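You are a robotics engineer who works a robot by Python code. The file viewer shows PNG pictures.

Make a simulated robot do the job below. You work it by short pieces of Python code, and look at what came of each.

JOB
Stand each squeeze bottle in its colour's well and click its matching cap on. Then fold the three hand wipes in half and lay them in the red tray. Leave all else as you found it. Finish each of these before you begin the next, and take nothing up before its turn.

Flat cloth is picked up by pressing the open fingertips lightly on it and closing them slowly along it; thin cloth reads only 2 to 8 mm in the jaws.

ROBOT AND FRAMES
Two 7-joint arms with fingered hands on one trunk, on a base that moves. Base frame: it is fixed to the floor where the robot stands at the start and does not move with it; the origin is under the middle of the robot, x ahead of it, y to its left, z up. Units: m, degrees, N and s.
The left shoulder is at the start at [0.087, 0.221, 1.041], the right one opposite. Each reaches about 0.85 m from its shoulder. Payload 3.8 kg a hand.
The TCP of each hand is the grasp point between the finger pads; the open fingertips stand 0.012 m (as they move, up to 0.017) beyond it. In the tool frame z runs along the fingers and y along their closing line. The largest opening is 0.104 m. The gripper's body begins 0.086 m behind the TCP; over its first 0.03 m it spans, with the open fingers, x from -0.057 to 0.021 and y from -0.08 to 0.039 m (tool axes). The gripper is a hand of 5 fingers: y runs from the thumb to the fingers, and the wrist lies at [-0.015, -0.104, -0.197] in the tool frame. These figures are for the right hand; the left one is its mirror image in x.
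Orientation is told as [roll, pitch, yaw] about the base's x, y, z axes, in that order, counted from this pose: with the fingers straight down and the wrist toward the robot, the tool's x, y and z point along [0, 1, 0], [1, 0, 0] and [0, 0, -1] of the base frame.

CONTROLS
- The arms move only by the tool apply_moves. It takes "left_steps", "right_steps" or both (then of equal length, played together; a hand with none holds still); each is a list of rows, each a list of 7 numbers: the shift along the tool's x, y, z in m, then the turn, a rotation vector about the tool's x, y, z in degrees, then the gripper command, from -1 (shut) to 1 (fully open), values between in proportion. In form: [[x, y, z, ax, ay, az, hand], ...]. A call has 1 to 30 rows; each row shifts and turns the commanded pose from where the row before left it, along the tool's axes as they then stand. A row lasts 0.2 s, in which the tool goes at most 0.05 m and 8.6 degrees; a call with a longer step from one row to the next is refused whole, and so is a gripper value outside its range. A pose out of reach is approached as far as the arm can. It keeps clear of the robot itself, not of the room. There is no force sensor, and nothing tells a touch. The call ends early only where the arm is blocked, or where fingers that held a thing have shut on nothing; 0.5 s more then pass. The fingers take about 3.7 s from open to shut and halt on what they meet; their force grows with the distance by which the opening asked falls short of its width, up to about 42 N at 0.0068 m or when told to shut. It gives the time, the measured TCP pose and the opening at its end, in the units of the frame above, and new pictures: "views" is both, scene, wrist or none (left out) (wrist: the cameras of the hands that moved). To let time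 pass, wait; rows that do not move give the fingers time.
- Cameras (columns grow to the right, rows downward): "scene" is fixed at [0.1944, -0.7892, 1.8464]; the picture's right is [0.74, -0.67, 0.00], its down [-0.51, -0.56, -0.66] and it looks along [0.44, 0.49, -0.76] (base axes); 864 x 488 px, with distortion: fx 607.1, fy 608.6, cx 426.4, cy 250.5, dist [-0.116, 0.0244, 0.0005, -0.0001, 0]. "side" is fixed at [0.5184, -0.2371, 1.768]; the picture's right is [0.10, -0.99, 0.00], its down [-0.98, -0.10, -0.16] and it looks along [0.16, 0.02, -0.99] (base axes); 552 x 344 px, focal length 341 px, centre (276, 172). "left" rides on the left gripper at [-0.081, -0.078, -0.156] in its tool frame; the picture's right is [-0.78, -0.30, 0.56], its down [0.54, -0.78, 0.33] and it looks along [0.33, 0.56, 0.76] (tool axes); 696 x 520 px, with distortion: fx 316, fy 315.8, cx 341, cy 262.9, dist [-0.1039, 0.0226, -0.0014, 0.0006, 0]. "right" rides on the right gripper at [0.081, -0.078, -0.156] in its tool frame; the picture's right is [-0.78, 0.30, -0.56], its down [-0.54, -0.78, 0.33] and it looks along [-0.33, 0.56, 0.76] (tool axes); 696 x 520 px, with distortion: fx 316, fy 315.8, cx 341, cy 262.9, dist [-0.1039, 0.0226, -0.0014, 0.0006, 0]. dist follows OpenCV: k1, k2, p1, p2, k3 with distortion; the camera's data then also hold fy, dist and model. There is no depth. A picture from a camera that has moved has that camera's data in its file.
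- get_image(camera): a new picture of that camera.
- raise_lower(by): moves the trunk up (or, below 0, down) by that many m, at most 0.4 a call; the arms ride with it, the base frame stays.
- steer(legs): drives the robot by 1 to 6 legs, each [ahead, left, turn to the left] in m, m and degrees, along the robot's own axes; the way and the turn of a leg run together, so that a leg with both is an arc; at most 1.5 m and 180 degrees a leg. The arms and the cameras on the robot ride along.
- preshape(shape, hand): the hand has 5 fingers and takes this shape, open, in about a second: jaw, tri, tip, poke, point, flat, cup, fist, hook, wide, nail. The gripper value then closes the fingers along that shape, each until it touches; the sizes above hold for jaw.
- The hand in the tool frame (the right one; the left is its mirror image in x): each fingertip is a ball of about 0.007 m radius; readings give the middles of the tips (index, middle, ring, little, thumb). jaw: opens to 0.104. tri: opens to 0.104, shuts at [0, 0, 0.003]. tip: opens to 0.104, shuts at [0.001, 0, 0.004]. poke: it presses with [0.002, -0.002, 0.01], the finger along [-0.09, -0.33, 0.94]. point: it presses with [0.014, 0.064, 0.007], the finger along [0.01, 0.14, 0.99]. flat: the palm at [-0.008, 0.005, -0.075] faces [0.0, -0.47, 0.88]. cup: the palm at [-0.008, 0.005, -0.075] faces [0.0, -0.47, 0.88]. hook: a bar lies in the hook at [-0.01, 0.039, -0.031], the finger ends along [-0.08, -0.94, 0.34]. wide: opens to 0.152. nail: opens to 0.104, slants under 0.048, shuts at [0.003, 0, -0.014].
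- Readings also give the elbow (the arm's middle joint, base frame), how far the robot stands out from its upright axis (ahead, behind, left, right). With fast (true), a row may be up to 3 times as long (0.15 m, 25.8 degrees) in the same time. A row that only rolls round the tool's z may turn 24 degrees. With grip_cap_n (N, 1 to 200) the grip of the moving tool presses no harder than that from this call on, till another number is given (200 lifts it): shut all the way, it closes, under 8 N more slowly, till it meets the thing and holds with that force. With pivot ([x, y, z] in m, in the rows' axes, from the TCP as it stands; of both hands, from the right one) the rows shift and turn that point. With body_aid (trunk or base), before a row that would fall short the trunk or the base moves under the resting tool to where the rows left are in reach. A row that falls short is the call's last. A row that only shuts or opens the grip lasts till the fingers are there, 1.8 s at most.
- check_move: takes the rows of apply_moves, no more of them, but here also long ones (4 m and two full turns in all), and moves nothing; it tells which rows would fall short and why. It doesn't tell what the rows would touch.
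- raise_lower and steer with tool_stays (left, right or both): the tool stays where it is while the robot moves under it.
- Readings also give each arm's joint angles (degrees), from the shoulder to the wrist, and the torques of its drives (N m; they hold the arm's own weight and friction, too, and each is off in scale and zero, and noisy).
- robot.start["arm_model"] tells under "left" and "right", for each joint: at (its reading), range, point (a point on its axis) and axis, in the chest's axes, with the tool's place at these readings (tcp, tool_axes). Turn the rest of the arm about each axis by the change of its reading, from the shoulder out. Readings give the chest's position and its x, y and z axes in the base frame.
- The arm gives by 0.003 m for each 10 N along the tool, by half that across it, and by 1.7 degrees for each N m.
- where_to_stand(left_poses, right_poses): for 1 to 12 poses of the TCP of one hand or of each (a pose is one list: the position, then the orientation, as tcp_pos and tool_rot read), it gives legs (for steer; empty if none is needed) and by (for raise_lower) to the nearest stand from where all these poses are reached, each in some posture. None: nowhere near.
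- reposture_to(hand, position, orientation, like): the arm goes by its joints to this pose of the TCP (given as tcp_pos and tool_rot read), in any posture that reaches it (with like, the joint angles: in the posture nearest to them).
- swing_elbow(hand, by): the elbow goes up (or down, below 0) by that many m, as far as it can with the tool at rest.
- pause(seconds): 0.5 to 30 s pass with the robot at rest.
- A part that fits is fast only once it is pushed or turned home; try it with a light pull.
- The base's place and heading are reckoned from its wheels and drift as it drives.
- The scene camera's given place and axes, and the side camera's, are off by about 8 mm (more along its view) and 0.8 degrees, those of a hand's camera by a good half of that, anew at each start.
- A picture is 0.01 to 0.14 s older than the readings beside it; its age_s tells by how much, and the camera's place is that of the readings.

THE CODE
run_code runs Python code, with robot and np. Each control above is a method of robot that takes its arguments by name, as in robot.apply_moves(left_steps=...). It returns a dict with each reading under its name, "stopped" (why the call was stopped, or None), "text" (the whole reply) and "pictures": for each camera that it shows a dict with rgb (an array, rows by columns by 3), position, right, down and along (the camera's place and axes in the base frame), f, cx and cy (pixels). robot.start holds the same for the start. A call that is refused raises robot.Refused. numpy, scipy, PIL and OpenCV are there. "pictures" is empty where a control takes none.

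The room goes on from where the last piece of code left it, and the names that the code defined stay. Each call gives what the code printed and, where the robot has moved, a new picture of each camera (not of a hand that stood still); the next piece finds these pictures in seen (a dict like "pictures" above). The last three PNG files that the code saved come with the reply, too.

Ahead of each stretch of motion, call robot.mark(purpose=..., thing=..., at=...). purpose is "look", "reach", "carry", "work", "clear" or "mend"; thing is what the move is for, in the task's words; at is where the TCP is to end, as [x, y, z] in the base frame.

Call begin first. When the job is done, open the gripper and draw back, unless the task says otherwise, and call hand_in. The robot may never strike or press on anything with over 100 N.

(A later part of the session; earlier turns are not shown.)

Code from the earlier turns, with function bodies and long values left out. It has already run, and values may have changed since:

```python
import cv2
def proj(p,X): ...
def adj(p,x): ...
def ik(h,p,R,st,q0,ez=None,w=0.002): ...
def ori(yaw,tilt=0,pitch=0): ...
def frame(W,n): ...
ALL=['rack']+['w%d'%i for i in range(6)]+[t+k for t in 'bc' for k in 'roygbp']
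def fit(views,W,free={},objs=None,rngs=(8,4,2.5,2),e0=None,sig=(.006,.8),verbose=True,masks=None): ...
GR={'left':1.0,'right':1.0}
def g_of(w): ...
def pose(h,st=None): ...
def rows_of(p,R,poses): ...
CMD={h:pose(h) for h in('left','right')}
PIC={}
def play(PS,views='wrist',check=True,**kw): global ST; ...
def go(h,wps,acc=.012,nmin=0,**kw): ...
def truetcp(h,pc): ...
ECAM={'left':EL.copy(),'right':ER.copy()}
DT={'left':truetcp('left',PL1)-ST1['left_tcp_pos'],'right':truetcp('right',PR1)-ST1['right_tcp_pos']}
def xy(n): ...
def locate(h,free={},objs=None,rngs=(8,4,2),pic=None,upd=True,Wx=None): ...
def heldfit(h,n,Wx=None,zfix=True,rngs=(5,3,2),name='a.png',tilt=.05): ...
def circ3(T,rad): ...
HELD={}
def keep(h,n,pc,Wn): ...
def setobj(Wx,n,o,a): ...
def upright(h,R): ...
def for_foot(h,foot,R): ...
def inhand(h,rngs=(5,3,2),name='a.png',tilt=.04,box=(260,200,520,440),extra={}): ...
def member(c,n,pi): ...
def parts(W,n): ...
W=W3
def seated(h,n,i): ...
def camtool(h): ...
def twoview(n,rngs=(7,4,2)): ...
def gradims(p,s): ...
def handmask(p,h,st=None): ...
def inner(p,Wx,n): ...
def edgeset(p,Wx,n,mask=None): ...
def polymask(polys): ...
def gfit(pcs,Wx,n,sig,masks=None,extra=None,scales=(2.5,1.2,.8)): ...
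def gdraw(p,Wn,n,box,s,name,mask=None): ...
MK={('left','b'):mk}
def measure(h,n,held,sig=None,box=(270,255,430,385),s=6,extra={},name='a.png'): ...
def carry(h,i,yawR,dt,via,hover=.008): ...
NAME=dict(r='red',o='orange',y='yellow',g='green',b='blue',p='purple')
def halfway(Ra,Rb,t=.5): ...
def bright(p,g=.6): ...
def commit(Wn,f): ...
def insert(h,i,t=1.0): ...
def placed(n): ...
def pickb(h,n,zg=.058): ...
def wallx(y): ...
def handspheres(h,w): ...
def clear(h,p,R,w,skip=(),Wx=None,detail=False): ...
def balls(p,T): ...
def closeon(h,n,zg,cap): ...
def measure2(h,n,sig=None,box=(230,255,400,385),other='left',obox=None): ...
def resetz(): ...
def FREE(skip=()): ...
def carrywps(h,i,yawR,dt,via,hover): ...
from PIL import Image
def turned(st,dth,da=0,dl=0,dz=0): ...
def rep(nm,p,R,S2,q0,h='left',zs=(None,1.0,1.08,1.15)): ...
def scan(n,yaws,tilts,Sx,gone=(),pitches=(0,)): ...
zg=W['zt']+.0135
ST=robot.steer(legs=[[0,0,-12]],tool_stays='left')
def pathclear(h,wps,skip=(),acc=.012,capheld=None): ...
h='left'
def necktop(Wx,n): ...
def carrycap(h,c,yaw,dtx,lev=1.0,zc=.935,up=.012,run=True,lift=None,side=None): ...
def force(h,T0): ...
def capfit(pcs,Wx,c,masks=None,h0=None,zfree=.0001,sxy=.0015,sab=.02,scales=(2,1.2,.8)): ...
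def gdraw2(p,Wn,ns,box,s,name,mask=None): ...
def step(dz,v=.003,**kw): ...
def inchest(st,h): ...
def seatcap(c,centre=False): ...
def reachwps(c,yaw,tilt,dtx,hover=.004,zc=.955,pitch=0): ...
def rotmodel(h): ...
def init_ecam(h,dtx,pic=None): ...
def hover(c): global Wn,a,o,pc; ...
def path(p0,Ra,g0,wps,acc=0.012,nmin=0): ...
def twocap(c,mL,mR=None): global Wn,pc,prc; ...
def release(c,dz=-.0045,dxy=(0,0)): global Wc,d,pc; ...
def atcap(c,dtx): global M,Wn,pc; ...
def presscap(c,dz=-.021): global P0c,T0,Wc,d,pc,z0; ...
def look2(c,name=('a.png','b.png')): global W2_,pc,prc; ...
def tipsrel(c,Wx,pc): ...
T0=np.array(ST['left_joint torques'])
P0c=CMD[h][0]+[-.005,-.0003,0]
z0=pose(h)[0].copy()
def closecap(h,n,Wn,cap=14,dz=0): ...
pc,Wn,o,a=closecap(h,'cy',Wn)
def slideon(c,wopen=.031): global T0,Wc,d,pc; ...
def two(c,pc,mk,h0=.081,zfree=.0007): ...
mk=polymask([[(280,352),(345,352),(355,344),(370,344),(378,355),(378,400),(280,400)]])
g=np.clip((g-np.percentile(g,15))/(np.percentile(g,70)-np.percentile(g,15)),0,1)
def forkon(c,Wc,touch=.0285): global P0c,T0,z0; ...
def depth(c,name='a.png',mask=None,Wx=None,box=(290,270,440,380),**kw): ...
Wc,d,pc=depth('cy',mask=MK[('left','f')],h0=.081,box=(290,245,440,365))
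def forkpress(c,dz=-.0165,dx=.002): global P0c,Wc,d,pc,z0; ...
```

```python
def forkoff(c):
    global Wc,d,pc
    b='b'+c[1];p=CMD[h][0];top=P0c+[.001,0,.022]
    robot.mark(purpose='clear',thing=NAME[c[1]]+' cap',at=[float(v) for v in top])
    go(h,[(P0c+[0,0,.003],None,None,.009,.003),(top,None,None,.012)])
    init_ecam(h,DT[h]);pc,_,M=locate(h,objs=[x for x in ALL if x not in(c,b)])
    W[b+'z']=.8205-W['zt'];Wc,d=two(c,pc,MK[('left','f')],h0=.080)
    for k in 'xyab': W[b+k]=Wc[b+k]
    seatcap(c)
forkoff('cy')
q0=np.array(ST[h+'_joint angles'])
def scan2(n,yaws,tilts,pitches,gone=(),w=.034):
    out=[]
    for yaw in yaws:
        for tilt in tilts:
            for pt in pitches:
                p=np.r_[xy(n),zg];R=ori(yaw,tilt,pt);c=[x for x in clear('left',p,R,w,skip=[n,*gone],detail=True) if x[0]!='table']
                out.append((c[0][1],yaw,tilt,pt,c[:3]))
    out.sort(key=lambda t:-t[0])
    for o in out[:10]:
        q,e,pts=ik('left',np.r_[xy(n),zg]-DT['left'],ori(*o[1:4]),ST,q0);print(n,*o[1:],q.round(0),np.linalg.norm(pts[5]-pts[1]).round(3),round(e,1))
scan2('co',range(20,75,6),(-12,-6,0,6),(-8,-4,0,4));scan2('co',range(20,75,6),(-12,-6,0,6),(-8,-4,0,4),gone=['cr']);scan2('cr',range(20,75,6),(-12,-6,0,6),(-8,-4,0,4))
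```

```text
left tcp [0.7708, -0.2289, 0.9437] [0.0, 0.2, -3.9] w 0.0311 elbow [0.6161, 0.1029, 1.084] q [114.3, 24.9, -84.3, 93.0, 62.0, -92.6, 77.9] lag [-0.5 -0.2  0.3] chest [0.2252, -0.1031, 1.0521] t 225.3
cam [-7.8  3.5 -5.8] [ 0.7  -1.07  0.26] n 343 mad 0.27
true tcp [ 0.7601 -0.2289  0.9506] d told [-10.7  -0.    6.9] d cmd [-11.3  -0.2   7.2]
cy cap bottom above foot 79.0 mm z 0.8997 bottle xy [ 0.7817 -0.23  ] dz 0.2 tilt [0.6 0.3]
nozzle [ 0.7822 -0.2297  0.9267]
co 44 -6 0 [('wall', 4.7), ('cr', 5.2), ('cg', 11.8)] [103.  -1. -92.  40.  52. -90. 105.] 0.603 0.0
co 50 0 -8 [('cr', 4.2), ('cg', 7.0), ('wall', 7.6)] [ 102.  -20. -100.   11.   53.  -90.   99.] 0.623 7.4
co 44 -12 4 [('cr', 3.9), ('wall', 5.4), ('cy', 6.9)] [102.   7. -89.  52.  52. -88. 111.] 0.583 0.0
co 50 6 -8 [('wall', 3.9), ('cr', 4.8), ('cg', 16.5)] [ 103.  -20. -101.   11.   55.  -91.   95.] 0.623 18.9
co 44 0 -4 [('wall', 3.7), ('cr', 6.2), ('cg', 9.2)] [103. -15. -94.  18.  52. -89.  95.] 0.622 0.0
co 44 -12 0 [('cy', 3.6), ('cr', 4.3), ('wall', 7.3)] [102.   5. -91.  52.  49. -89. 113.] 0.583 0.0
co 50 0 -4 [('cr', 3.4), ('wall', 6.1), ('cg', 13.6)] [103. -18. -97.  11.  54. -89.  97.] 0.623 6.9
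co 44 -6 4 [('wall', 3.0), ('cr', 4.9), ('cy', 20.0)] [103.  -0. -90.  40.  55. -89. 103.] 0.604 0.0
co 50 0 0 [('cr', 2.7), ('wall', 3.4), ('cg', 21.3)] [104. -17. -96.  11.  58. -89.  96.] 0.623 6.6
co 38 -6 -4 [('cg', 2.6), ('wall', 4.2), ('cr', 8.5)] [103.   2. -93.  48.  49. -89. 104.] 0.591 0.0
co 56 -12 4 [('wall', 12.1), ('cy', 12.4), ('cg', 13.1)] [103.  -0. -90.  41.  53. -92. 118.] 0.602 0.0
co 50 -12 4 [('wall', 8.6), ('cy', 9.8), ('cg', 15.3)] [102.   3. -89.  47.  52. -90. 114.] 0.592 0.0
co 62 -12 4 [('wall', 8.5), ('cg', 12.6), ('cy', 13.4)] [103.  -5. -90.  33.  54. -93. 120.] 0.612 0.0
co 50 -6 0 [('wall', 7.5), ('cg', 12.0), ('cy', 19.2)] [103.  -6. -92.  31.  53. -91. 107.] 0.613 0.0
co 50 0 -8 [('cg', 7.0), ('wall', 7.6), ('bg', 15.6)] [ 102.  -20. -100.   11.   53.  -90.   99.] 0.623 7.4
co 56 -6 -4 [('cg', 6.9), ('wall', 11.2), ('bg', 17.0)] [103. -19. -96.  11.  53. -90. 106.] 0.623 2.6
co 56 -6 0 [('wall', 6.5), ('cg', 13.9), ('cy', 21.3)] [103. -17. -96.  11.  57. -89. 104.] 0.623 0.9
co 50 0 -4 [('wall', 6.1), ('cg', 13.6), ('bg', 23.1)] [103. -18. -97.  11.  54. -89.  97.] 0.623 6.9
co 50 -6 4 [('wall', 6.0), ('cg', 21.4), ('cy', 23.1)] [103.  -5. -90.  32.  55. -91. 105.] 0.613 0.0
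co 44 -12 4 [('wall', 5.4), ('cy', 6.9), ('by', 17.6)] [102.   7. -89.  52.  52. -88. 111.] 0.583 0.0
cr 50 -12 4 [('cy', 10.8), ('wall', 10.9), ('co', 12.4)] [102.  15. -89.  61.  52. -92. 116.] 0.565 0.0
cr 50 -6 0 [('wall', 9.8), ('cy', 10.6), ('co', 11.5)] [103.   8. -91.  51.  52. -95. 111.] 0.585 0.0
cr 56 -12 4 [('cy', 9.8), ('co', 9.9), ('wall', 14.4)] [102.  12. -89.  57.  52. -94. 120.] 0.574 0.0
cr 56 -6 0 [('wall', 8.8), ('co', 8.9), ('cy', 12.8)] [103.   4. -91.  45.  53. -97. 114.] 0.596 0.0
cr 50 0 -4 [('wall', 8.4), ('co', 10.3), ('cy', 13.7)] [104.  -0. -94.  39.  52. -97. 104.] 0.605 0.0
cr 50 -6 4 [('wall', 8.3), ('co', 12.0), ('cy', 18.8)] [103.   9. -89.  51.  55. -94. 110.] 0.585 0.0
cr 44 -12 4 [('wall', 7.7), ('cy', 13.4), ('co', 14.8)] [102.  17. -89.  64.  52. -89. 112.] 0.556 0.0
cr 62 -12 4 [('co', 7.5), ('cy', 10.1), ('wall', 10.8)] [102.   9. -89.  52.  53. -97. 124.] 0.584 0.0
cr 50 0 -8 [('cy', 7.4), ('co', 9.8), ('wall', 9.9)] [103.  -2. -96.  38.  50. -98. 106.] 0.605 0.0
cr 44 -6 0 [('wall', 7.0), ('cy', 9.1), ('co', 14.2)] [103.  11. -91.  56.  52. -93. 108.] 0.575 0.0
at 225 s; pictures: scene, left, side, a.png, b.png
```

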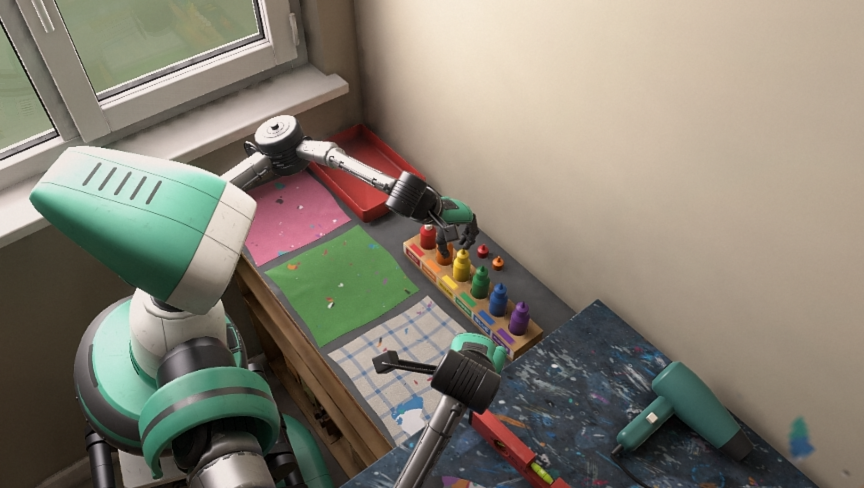

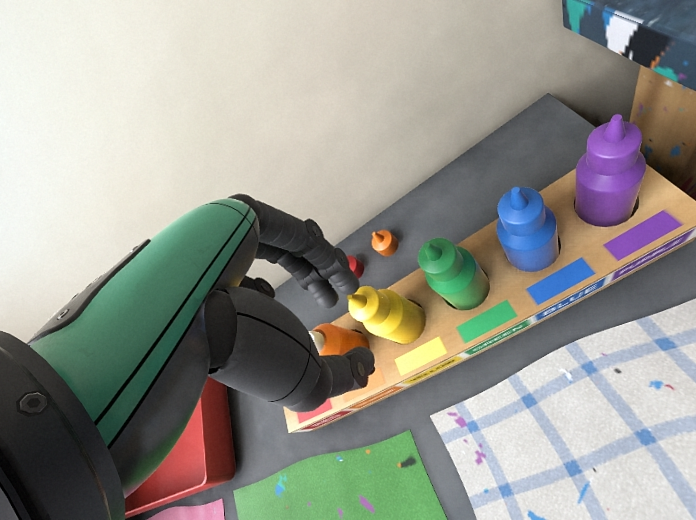

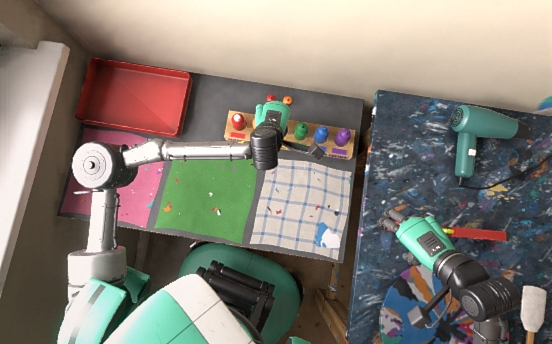

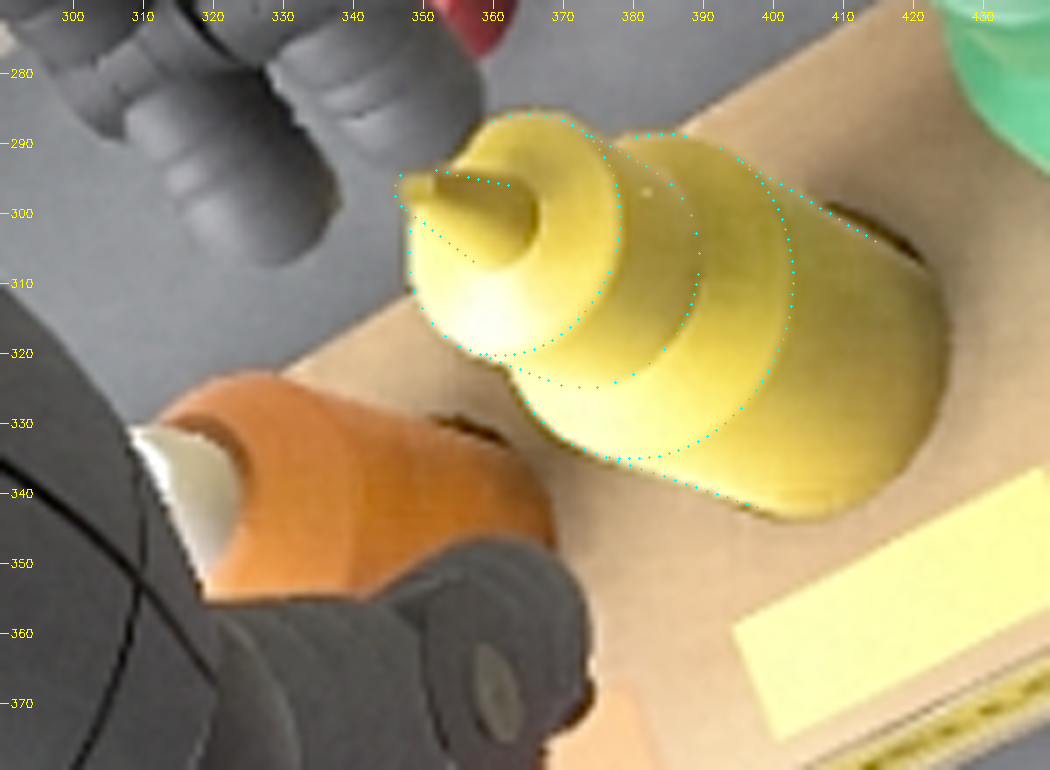

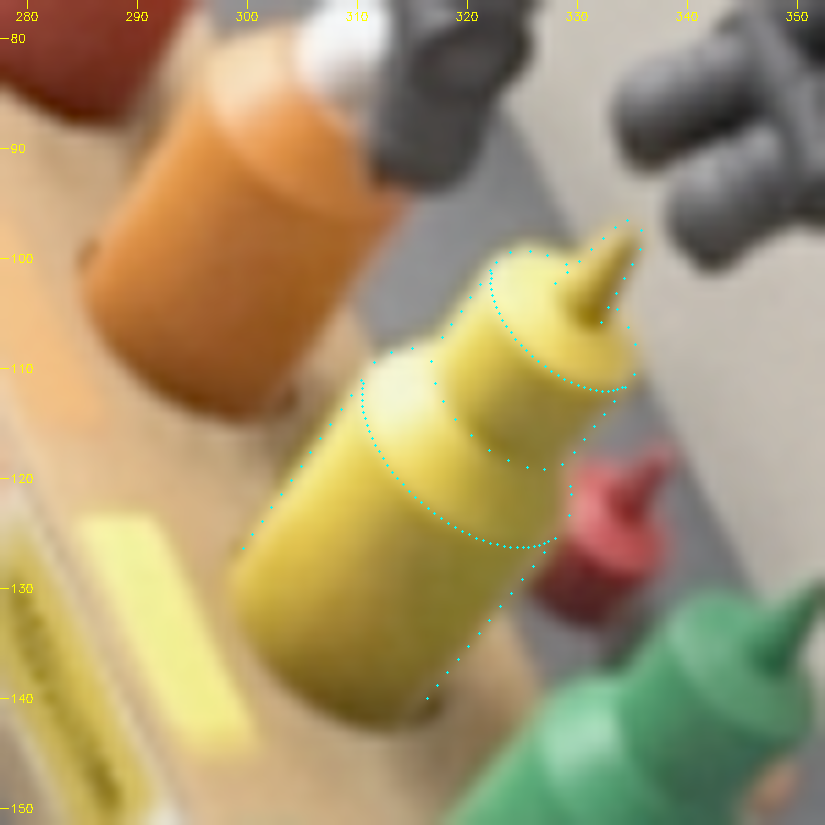

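```python
def reach2(c,yaw,tilt,pitch,dtx,w=.035,run=True,back=.012):
    dtx=np.array(dtx);R=ori(yaw,tilt,pitch);tg=np.r_[xy(c),zg+.003]-dtx;tg[:2]-=R[:2,2]*.0065;p0=CMD[h][0]
    wps=[(np.r_[tg[:2]-[back,0],.949],R,g_of(w),.04,.04),(tg+[0,0,.035],R,None,.03,.01),(tg,R,None,.015,0)]
    P=path(*CMD[h],GR[h],wps);print([clear(h,p+dtx,R,(g+1)*.052,detail=True)[0] for p,R,g in P]);print(robot.check_move(left_steps=rows_of(*CMD[h],P))['text'][:200])
    if run:
        robot.mark(purpose='reach',thing=NAME[c[1]]+' cap',at=[float(v) for v in tg])
        if go(h,wps): atcap(c,dtx)
reach2('cr',50,-8,1,(-.0115,.0005,.010),run=False,back=.006)
```

```text
[('cy', 10.5), ('cy', 13.2), ('cy', 18.2), ('cy', 12.0), ('cy', 17.9), ('cy', 32.2), ('wall', 34.5), ('wall', 22.7), ('wall', 16.8), ('wall', 14.1), ('wall', 12.3), ('wall', 11.1), ('wall', 10.9), ('cr', 5.9), ('cr', 4.6)]
every row is in reach
left fingertips at the last pose, as now bent (base frame): [[0.917, -0.185, 0.812], [0.903, -0.173, 0.809], [0.866, -0.18, 0.866], [0.856, -0.173, 0.872], [0.879, -0.215, 0.812]
at 225 s; pictures: scene, side
```

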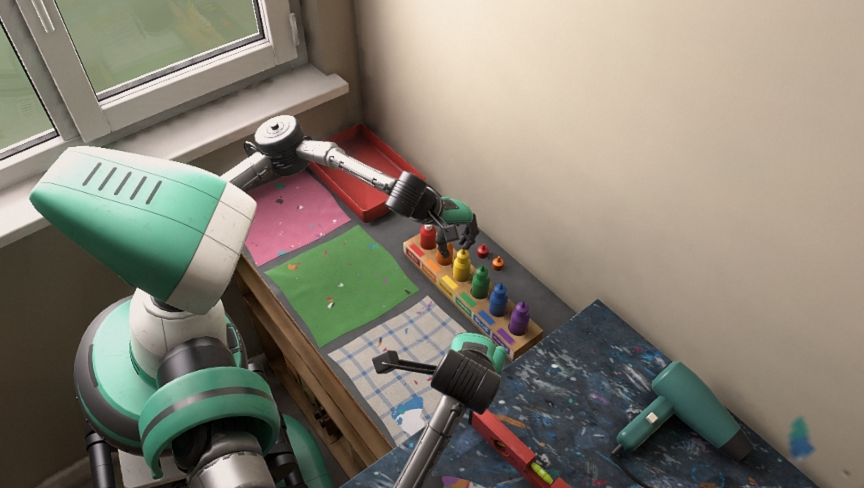

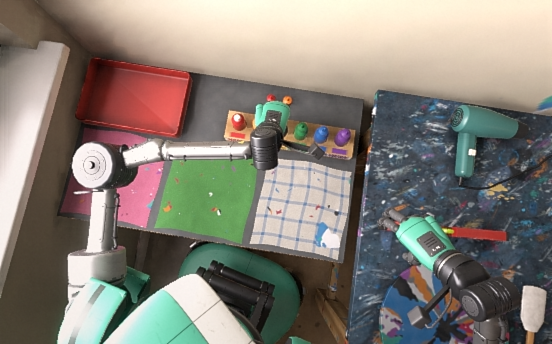

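```python
reach2('cr',50,-8,1,(-.0115,.0005,.010),back=.006)
```

```text
[('cy', 10.5), ('cy', 13.2), ('cy', 18.2), ('cy', 12.0), ('cy', 17.9), ('cy', 32.2), ('wall', 34.5), ('wall', 22.7), ('wall', 16.8), ('wall', 14.1), ('wall', 12.3), ('wall', 11.1), ('wall', 10.9), ('cr', 5.9), ('cr', 4.6)]
every row is in reach
left fingertips at the last pose, as now bent (base frame): [[0.917, -0.185, 0.812], [0.903, -0.173, 0.809], [0.866, -0.18, 0.866], [0.856, -0.173, 0.872], [0.879, -0.215, 0.812]
left tcp [0.894, -0.1963, 0.8151] [-7.9, 0.9, 49.8] w 0.034 elbow [0.609, 0.013, 1.023] q [102.2, 7.3, -90.3, 50.8, 51.3, -93.8, 112.1] lag [-1.  -0.5 -0.3] chest [0.2246, -0.103, 1.0529] t 229.4
cam [-12.5   5.3  -1.6] [ 0.52 -0.11  0.29] n 168 mad 0.22
true tcp [ 0.8824 -0.1962  0.8253] d told [-11.6   0.1  10.2] d cmd [-12.7  -0.4   9.9]
cap from tcp (tool) [-0.9  1.3  3.1] [('cr', 4.9), ('table', 6.9), ('cy', 9.8), ('wall', 12.1)]
at 229 s; pictures: scene, left, side, a.png
```

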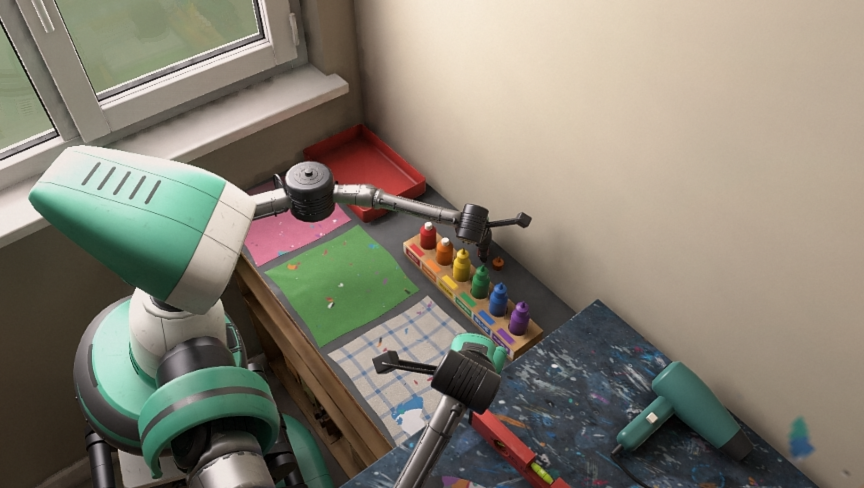

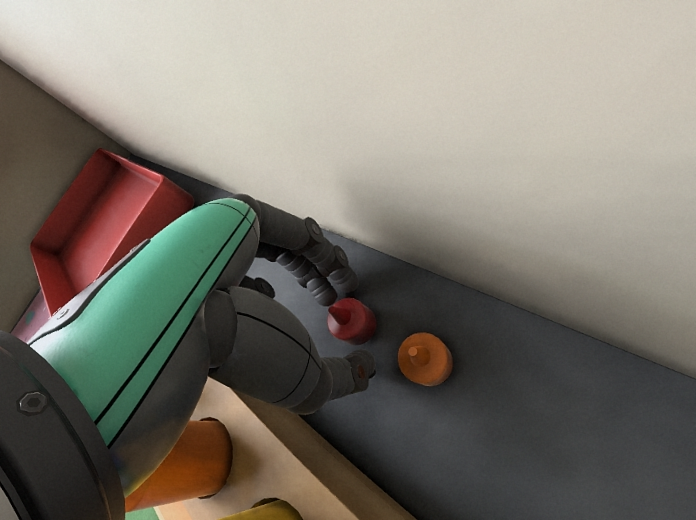

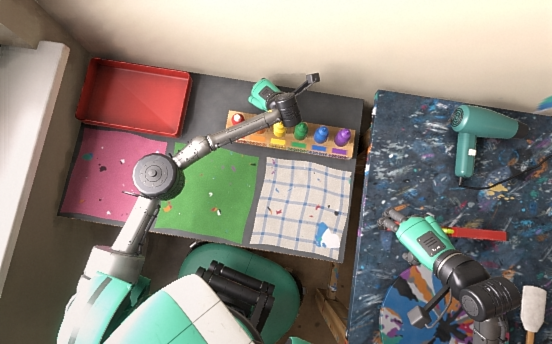

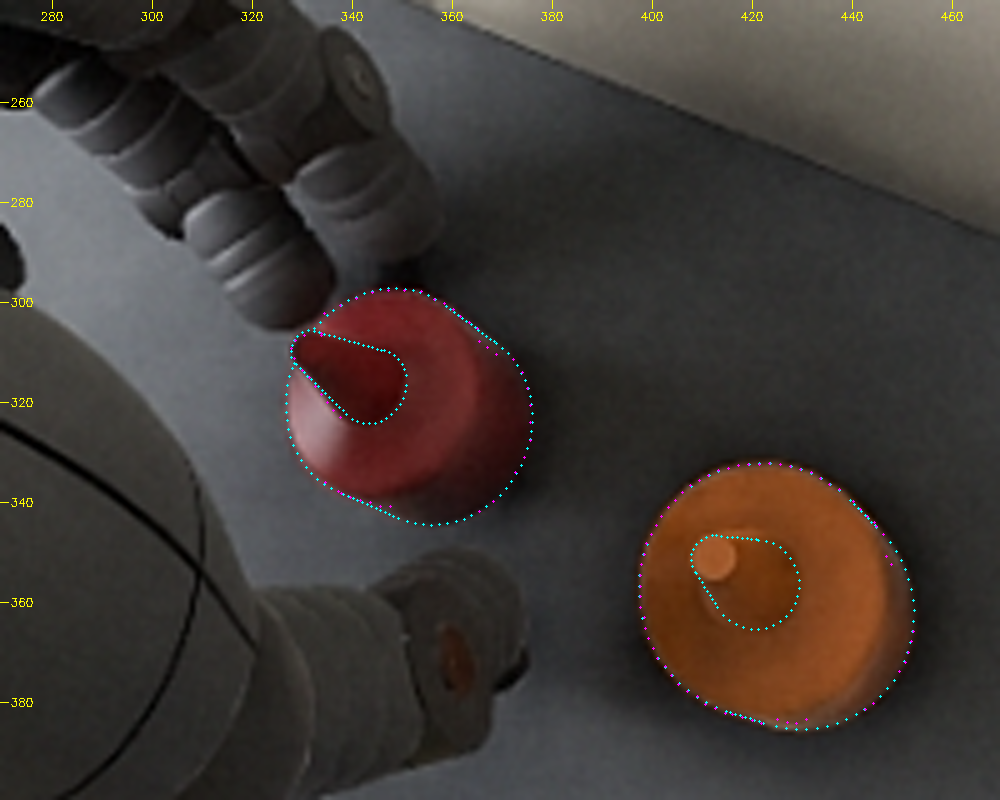

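```python
def closecap(h,n,Wn,cap=14,dz=0):
    R=CMD[h][1];tg=np.r_[Wn[n+'x'],Wn[n+'y'],zg+dz]-DT[h]-.0005*R[:,1]
    tg[:2]-=(R[:2,2]*.003);mid=(CMD[h][0]*.35+tg*.65)
    play({h:[(mid,R,GR[h]),(tg,R,GR[h]),(tg,R,-1)]},check=False,grip_cap_n=cap)
    T=ST[h+'_fingertips'];print(T[0],T[1],T[4]);W[n+'x'],W[n+'y']=Wn[n+'x'],Wn[n+'y']
    pc=adj(PIC[h],ECAM[h]);DT[h]=truetcp(h,pc)-CMD[h][0];m=MK[(h,'c')]
    Wn=gfit([pc],W,n,dict(x=.002,y=.002,z=.0004,a=.06,b=.06),[m]);o,_,_,a=frame(Wn,n);gdraw(pc,Wn,n,(280,250,420,390),7,'b.png',m);keep(h,n,pc,Wn)
    print(HELD[h]['ot'],HELD[h]['at']);return pc,Wn,o,a
pc,Wn,o,a=closecap(h,'cr',Wn)
carrycap(h,'cr',12,(-.0108,-.002,.008),lev=.8,up=.010,run=False,side=(-.004,.002,0))
```

```text
left tcp [0.8958, -0.1958, 0.812] [-7.9, 0.9, 49.8] w 0.0159 elbow [0.6091, 0.012, 1.022] q [101.9, 7.0, -90.4, 50.0, 51.1, -93.3, 111.8] lag [-0.5 -0.  -0.5] chest [0.2246, -0.1029, 1.0529] t 231.5
[-0.0092, 0.0151, 0.0042] [0.0094, 0.0143, 0.0054] [-0.0001, -0.0169, 0.0032]
[ 0.0007 -0.0001  0.0137] [-0.1221 -0.0076 -0.9925]
14 rows; clear [('table', 10.3), ('cy', 12.8), ('wall', 12.8), ('co', 15.7), ('br', 17.6)]
[110.  47. -82. 107.  60. -91.  88.] 0.0 [0.591 0.214 1.061] 0.417 [-7.2  0.5 12. ]
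at 232 s; pictures: scene, left, side, b.png
```

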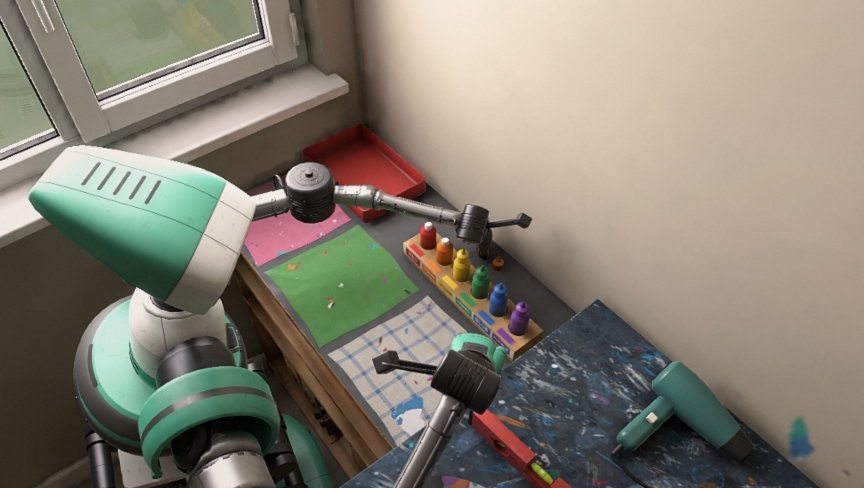

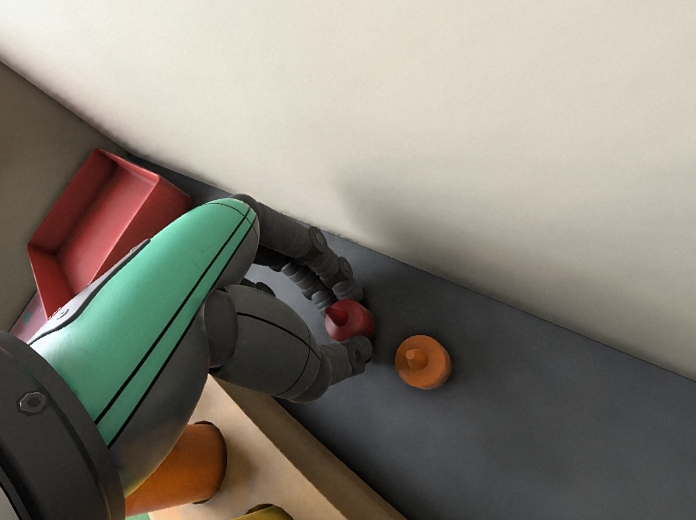

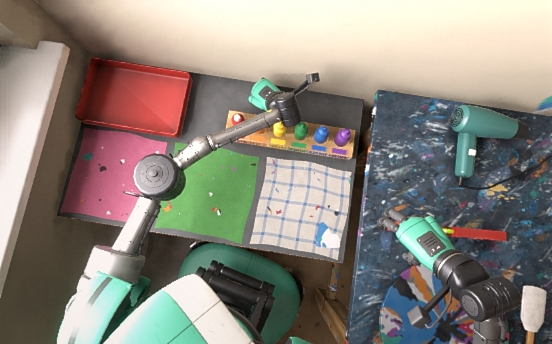

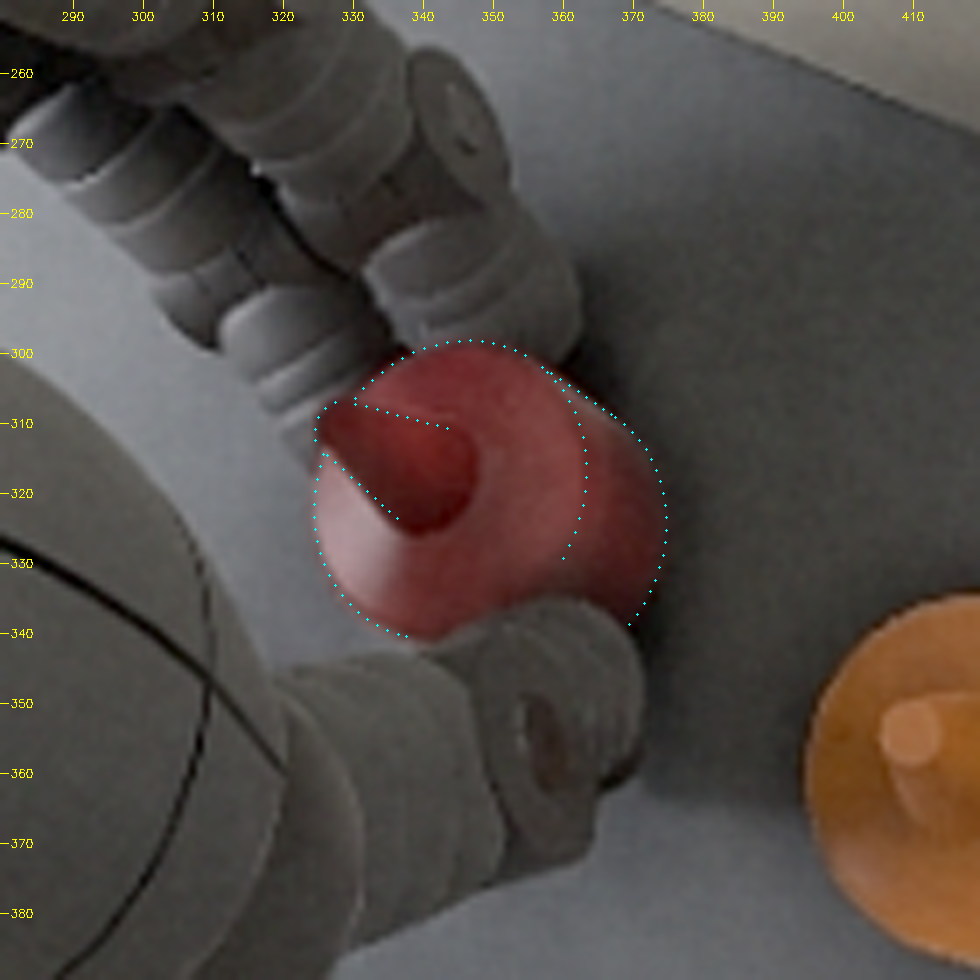

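```python
if carrycap(h,'cr',14,(-.0108,-.002,.008),lev=.8,up=.010,side=(-.004,.002,0)): hover('cr');print([ST['left_fingertips'][i] for i in(0,1,4)])
```

```text
13 rows; clear [('table', 10.9), ('wall', 12.8), ('cy', 13.1), ('co', 15.8), ('br', 17.7)]
[110.  47. -82. 107.  59. -93.  90.] 0.0 [0.592 0.211 1.062] 0.418 [-7.2  0.5 14. ]
left tcp [0.8024, -0.112, 0.9246] [-7.2, 0.7, 14.0] w 0.0155 elbow [0.5971, 0.2011, 1.0631] q [110.4, 44.6, -83.1, 104.9, 59.5, -92.7, 89.8] lag [ 0.5 -0.9 -0.3] chest [0.2247, -0.103, 1.0527] t 234.6
cam [-8.8  3.3 -5.4] [ 0.34 -0.77  0.15] n 374 mad 0.15
true tcp [ 0.7921 -0.1132  0.9315] d told [-10.3  -1.2   6.9] d cmd [-9.8 -2.1  6.7]
cr foot [ 0.7918 -0.1139  0.9176] shift [-0.4  0.4 -0.3] tilt [3.62 1.69] axis at tcp (tool) [-0.4  0.5  0.1]
neck [ 0.7909 -0.1151  0.9092] [-0.8  0.1] cap-neck [0.9 1.2 8.4] neck-well [ 0.2  1.2 60.6]
[[-0.0092, 0.0151, 0.0042], [0.0091, 0.0139, 0.0037], [-0.0001, -0.0169, 0.0032]]
at 235 s; pictures: scene, left, side, a.png
```

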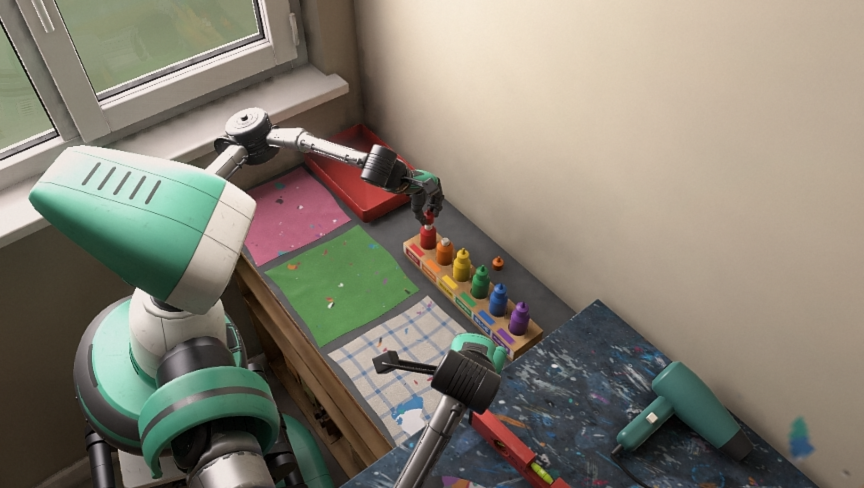

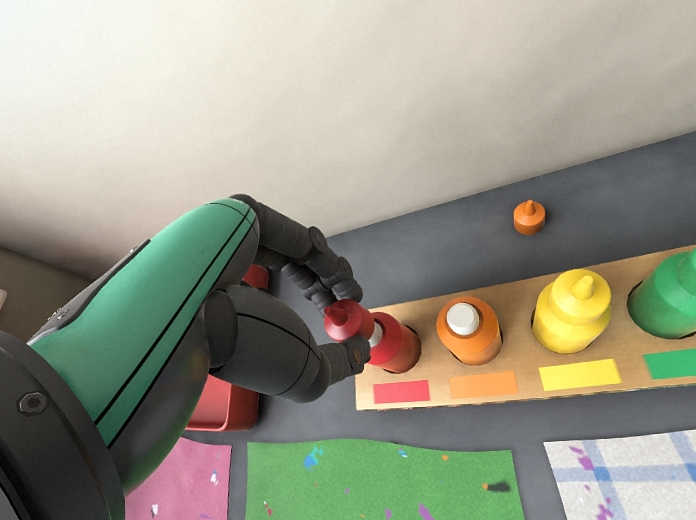

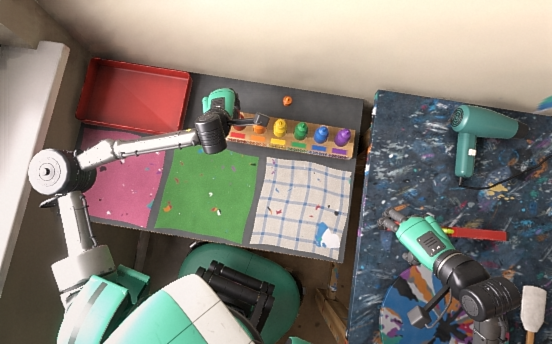

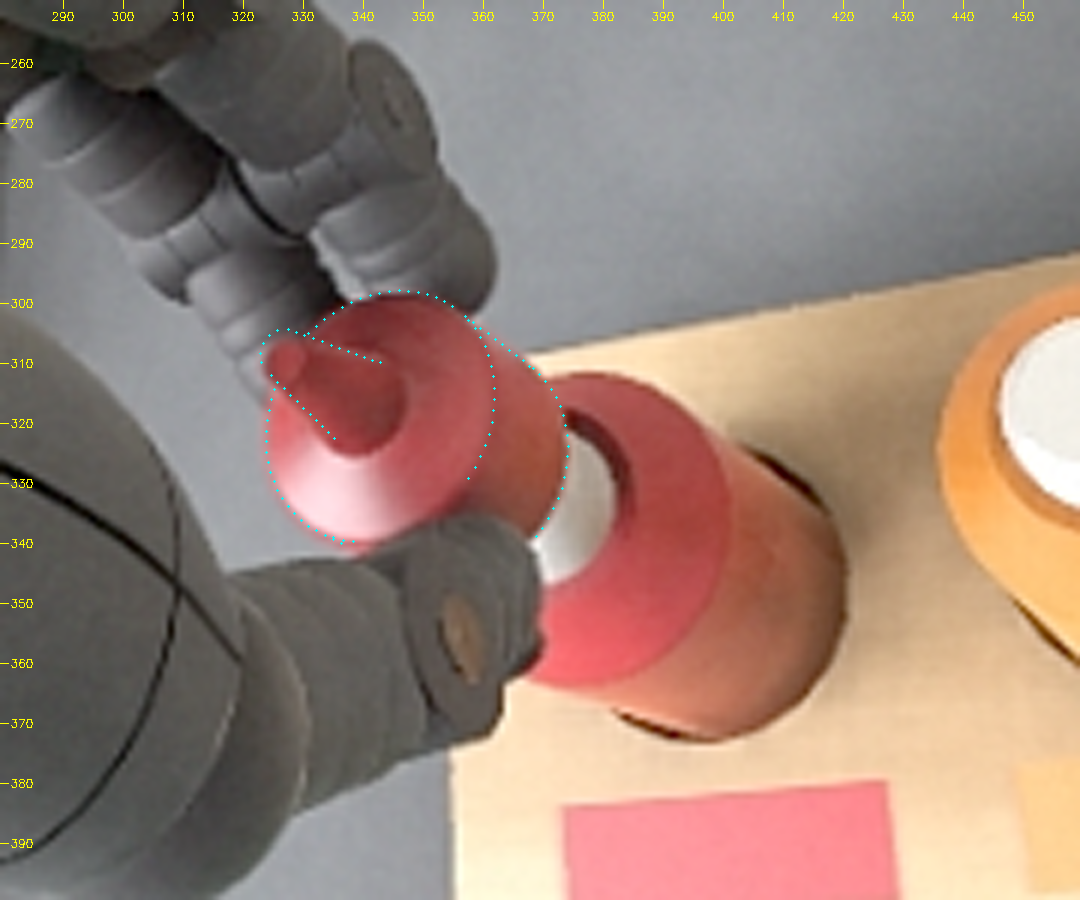

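```python
HELD[h]['at']=HELD[h]['at']*.6+.4*(CMD[h][1].T@[0,0,1]);HELD[h]['at']/=np.linalg.norm(HELD[h]['at'])
if slideon('cr'): Wc,d=two('cr',pc,mk)
```

```text
rack 0.7811 -0.2586 -3.87 bg top [ 0.7 -0.4 60.6] bp top [ 1.  -0.3 60.6] bo top [-0.3  0.3 60.6] br top [ 0.2  1.2 60.6] bb top [-1.5  1.3 60.6] by top [-1.1  0.4 60.6]
left tcp [0.8006, -0.1136, 0.9083] [-6.8, -1.1, 14.1] w 0.0155 elbow [0.5971, 0.201, 1.057] q [108.9, 44.6, -84.4, 106.7, 56.1, -92.2, 91.8] lag [-0.1 -1.1  0.3] chest [0.2246, -0.1029, 1.0527] t 235.9
extra lag [-0.6 -0.2  0.6] F -2.3 [[-0.0092, 0.0151, 0.0042], [0.0091, 0.0139, 0.0037], [-0.0001, -0.0169, 0.0032]]
left tcp [0.8007, -0.1136, 0.9079] [-6.8, -1.1, 14.1] w 0.03 elbow [0.5971, 0.201, 1.057] q [108.9, 44.6, -84.4, 106.7, 56.1, -92.2, 91.8] lag [-0.  -1.1 -0.1] chest [0.2247, -0.1029, 1.0527] t 237.4
[[-0.0086, 0.0221, 0.0041], [0.0092, 0.0225, 0.0041], [0.0005, -0.0242, 0.0034]]
cam [-8.7  3.5 -5.1] [ 0.29 -0.83  0.12] n 320 mad 0.15
true tcp [ 0.7907 -0.115   0.9149] d told [-10.   -1.4   7. ] d cmd [-10.   -2.5   6.9]
cr cap bottom above foot 80.5 mm z 0.901 bottle xy [ 0.791  -0.1159] dz -0.0 tilt [1.  1.3]
cap - well [ 0.6  0.9 52.4]
cap in tool [ 1.1  0.2 13.9] [-0.1    0.042 -0.994]
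  tip 0 h 11.6 r 23.1
  tip 1 h 9.9 r 23.7
  tip 4 h 9.5 r 24.8
cr cap bottom above foot 80.9 mm z 0.9007 bottle xy [ 0.7913 -0.1156] dz -0.7 tilt [0.6 0.8]
nozzle [ 0.7918 -0.1149  0.9277]
at 237 s; pictures: scene, left, side, a.png, b.png
```

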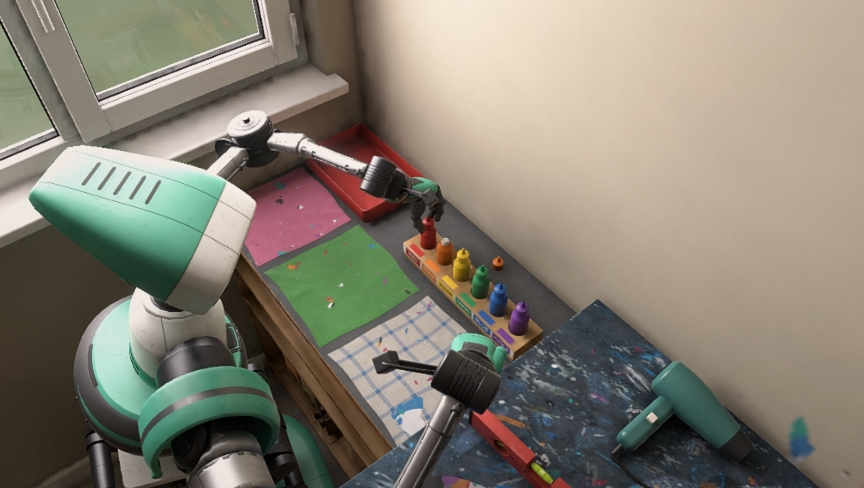

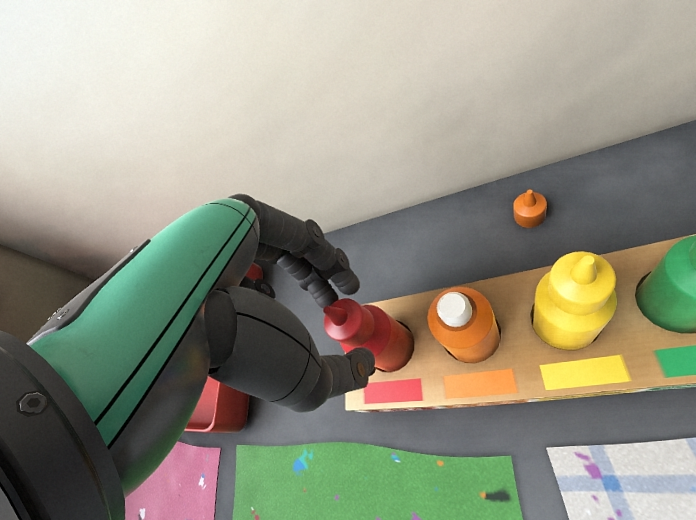

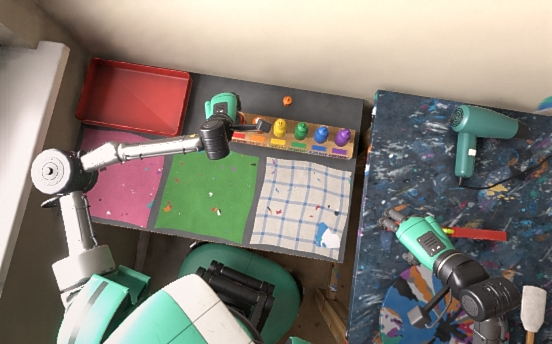

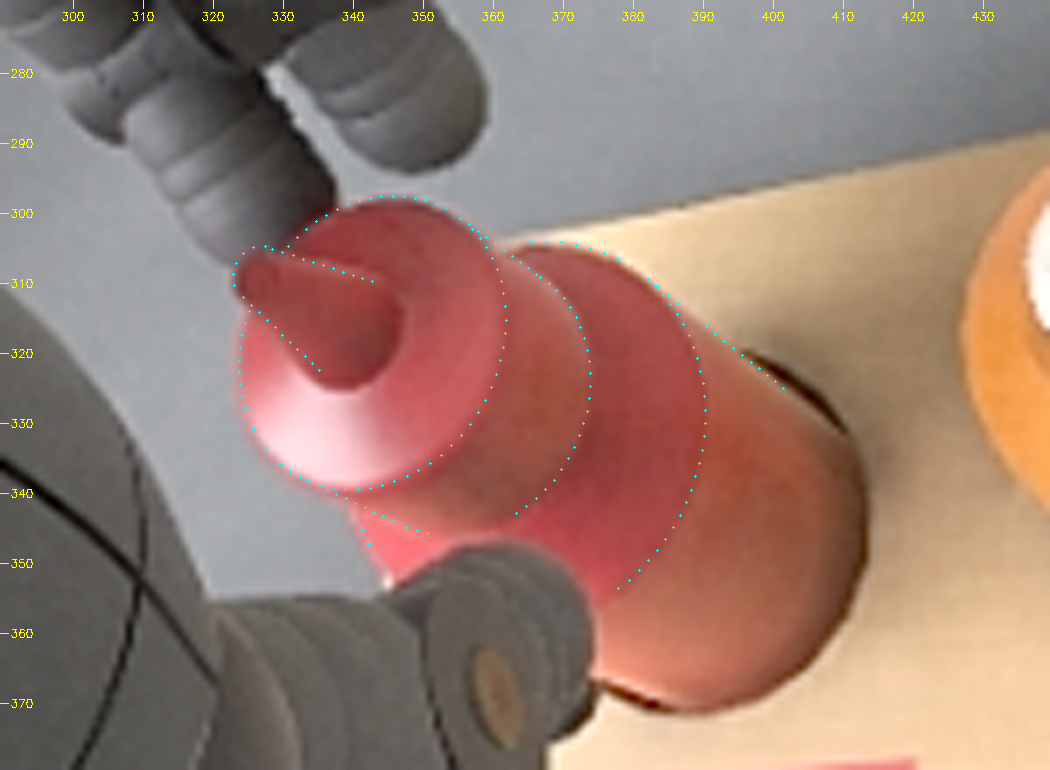

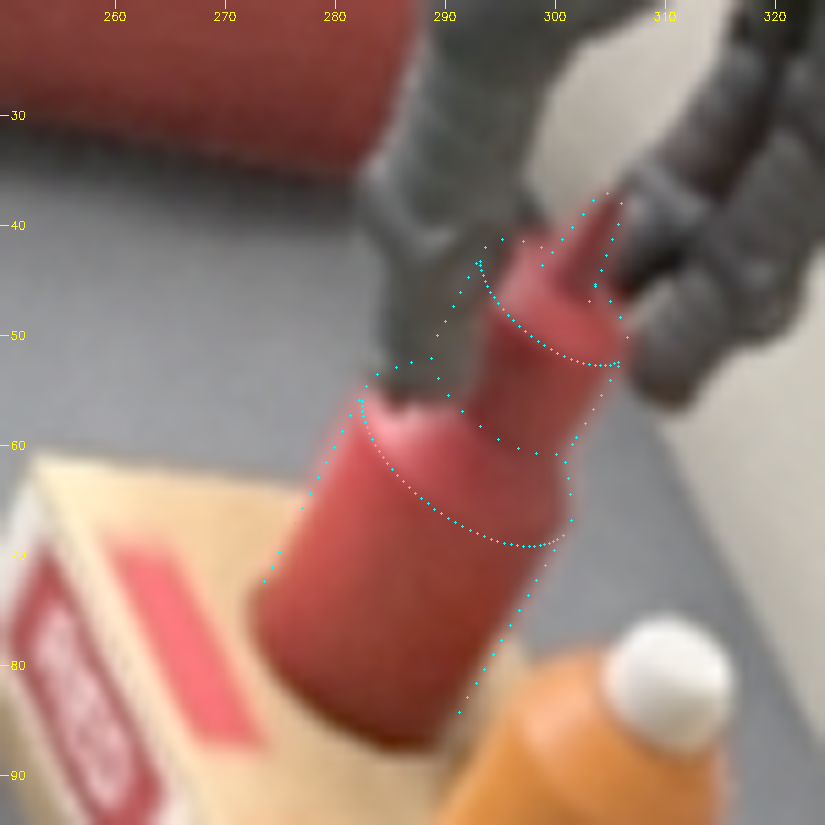

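```python
def forkall(c,Wc,yaw):
    global T0,P0c,z0,pc
    b='b'+c[1]
    for k in 'xyzab': W[b+k]=Wc[b+k];W[c+k]=Wc[c+k]
    o,_,_,a=frame(W,c);nz=o+a*.025;T=np.array(ST[h+'_fingertips']);fy=(T[0,1]+T[1,1])/2;R=ori(yaw);zc=.9015
    f=np.r_[nz[:2],zc]-R@[.0005,fy,0]-DT[h]
    wps=[(np.r_[nz[:2]-DT[h][:2],f[2]+.034],R,None,.014,.006),(f+[0,0,.043],R,None,.012,.005),(f+[0,0,.0285],R,None,.005,0)]
    P=pathclear(h,wps)
    robot.mark(purpose='work',thing=NAME[c[1]]+' cap',at=[float(v) for v in f+[0,0,.029]])
    T0=np.array(ST[h+'_joint torques']);ok=play({h:P},views=None);lag=pose(h)[0]-CMD[h][0];print([ST['left_fingertips'][i] for i in(0,1,4)],'F',force(h,T0))
    if not ok or not .001<lag[2]<.007: PIC.update(robot.get_image(camera=h)['pictures']);return False
    P0c=CMD[h][0].copy();z0=pose(h)[0].copy()
    ok=go(h,[(P0c+R[:,1]*.002+[0,0,-(.0198-lag[2])],None,None,.005)]);print('moved',((pose(h)[0]-z0)*1000).round(1),[ST['left_fingertips'][i] for i in(0,1,4)],'F',force(h,T0))
    init_ecam(h,DT[h]+[0,0,.0005]);Wc,d,pc=depth(c,mask=MK[('left','f')],h0=.080,box=(290,245,440,365),name='c.png');tipsrel(c,Wc,pc)
    return ok and (pose(h)[0]-z0)[2]>-.006
if forkall('cr',Wc,14): forkoff('cr')
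```

```text
8 rows; clear [('cr', -2.2), ('br', 10.1), ('bo', 38.6), ('rack', 59.8)]
left tcp [0.7809, -0.1191, 0.9251] [-0.3, -0.2, 14.1] w 0.0311 elbow [0.604, 0.178, 1.073] q [112.5, 39.8, -85.1, 104.7, 59.9, -100.0, 90.1] lag [ 0.6 -0.8  2. ] chest [0.2242, -0.1027, 1.0529] t 239.5
[[-0.0091, 0.0226, 0.0035], [0.0084, 0.0237, 0.0026], [0.0005, -0.0242, 0.0034]] F -5.23936673955983
left tcp [0.7835, -0.1188, 0.9224] [-0.8, -1.9, 14.2] w 0.0307 elbow [0.604, 0.179, 1.069] q [111.7, 40.0, -85.5, 105.2, 57.6, -99.3, 90.8] lag [ 1.3 -1.  17.1] chest [0.2215, -0.1027, 1.0531] t 240.9
moved [ 2.6  0.3 -2.7] [[-0.0086, 0.0208, 0.0028], [0.0082, 0.0205, 0.003], [0.0005, -0.0242, 0.0034]] F -30.56952306224828
cr cap bottom above foot 79.2 mm z 0.899 bottle xy [ 0.7912 -0.1158] dz -0.0 tilt [0.8 1.1]
cap in tool [ 0.5 17.6 30.9] [ 0.001  0.051 -0.999]
  tip 0 h 28.3 r 9.3
  tip 1 h 28.1 r 7.8
  tip 4 h 25.4 r 43.1
left tcp [0.7804, -0.1191, 0.9451] [0.0, 0.1, 14.0] w 0.0303 elbow [0.6038, 0.176, 1.0821] q [114.7, 39.2, -84.3, 103.6, 62.1, -101.5, 88.7] lag [-0.9 -0.8  0. ] chest [0.2246, -0.1029, 1.0528] t 243.0
cam [-8.6  4.9 -5.4] [ 0.38 -0.85  0.16] n 295 mad 0.18
true tcp [ 0.7705 -0.1199  0.9516] d told [-9.9 -0.8  6.5] d cmd [-10.8  -1.6   6.5]
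cr cap bottom above foot 79.1 mm z 0.8993 bottle xy [ 0.7922 -0.1177] dz -0.2 tilt [1.  0.8]
nozzle [ 0.793  -0.117   0.9263]
at 243 s; pictures: scene, left, side, c.png, a.png, b.png
```

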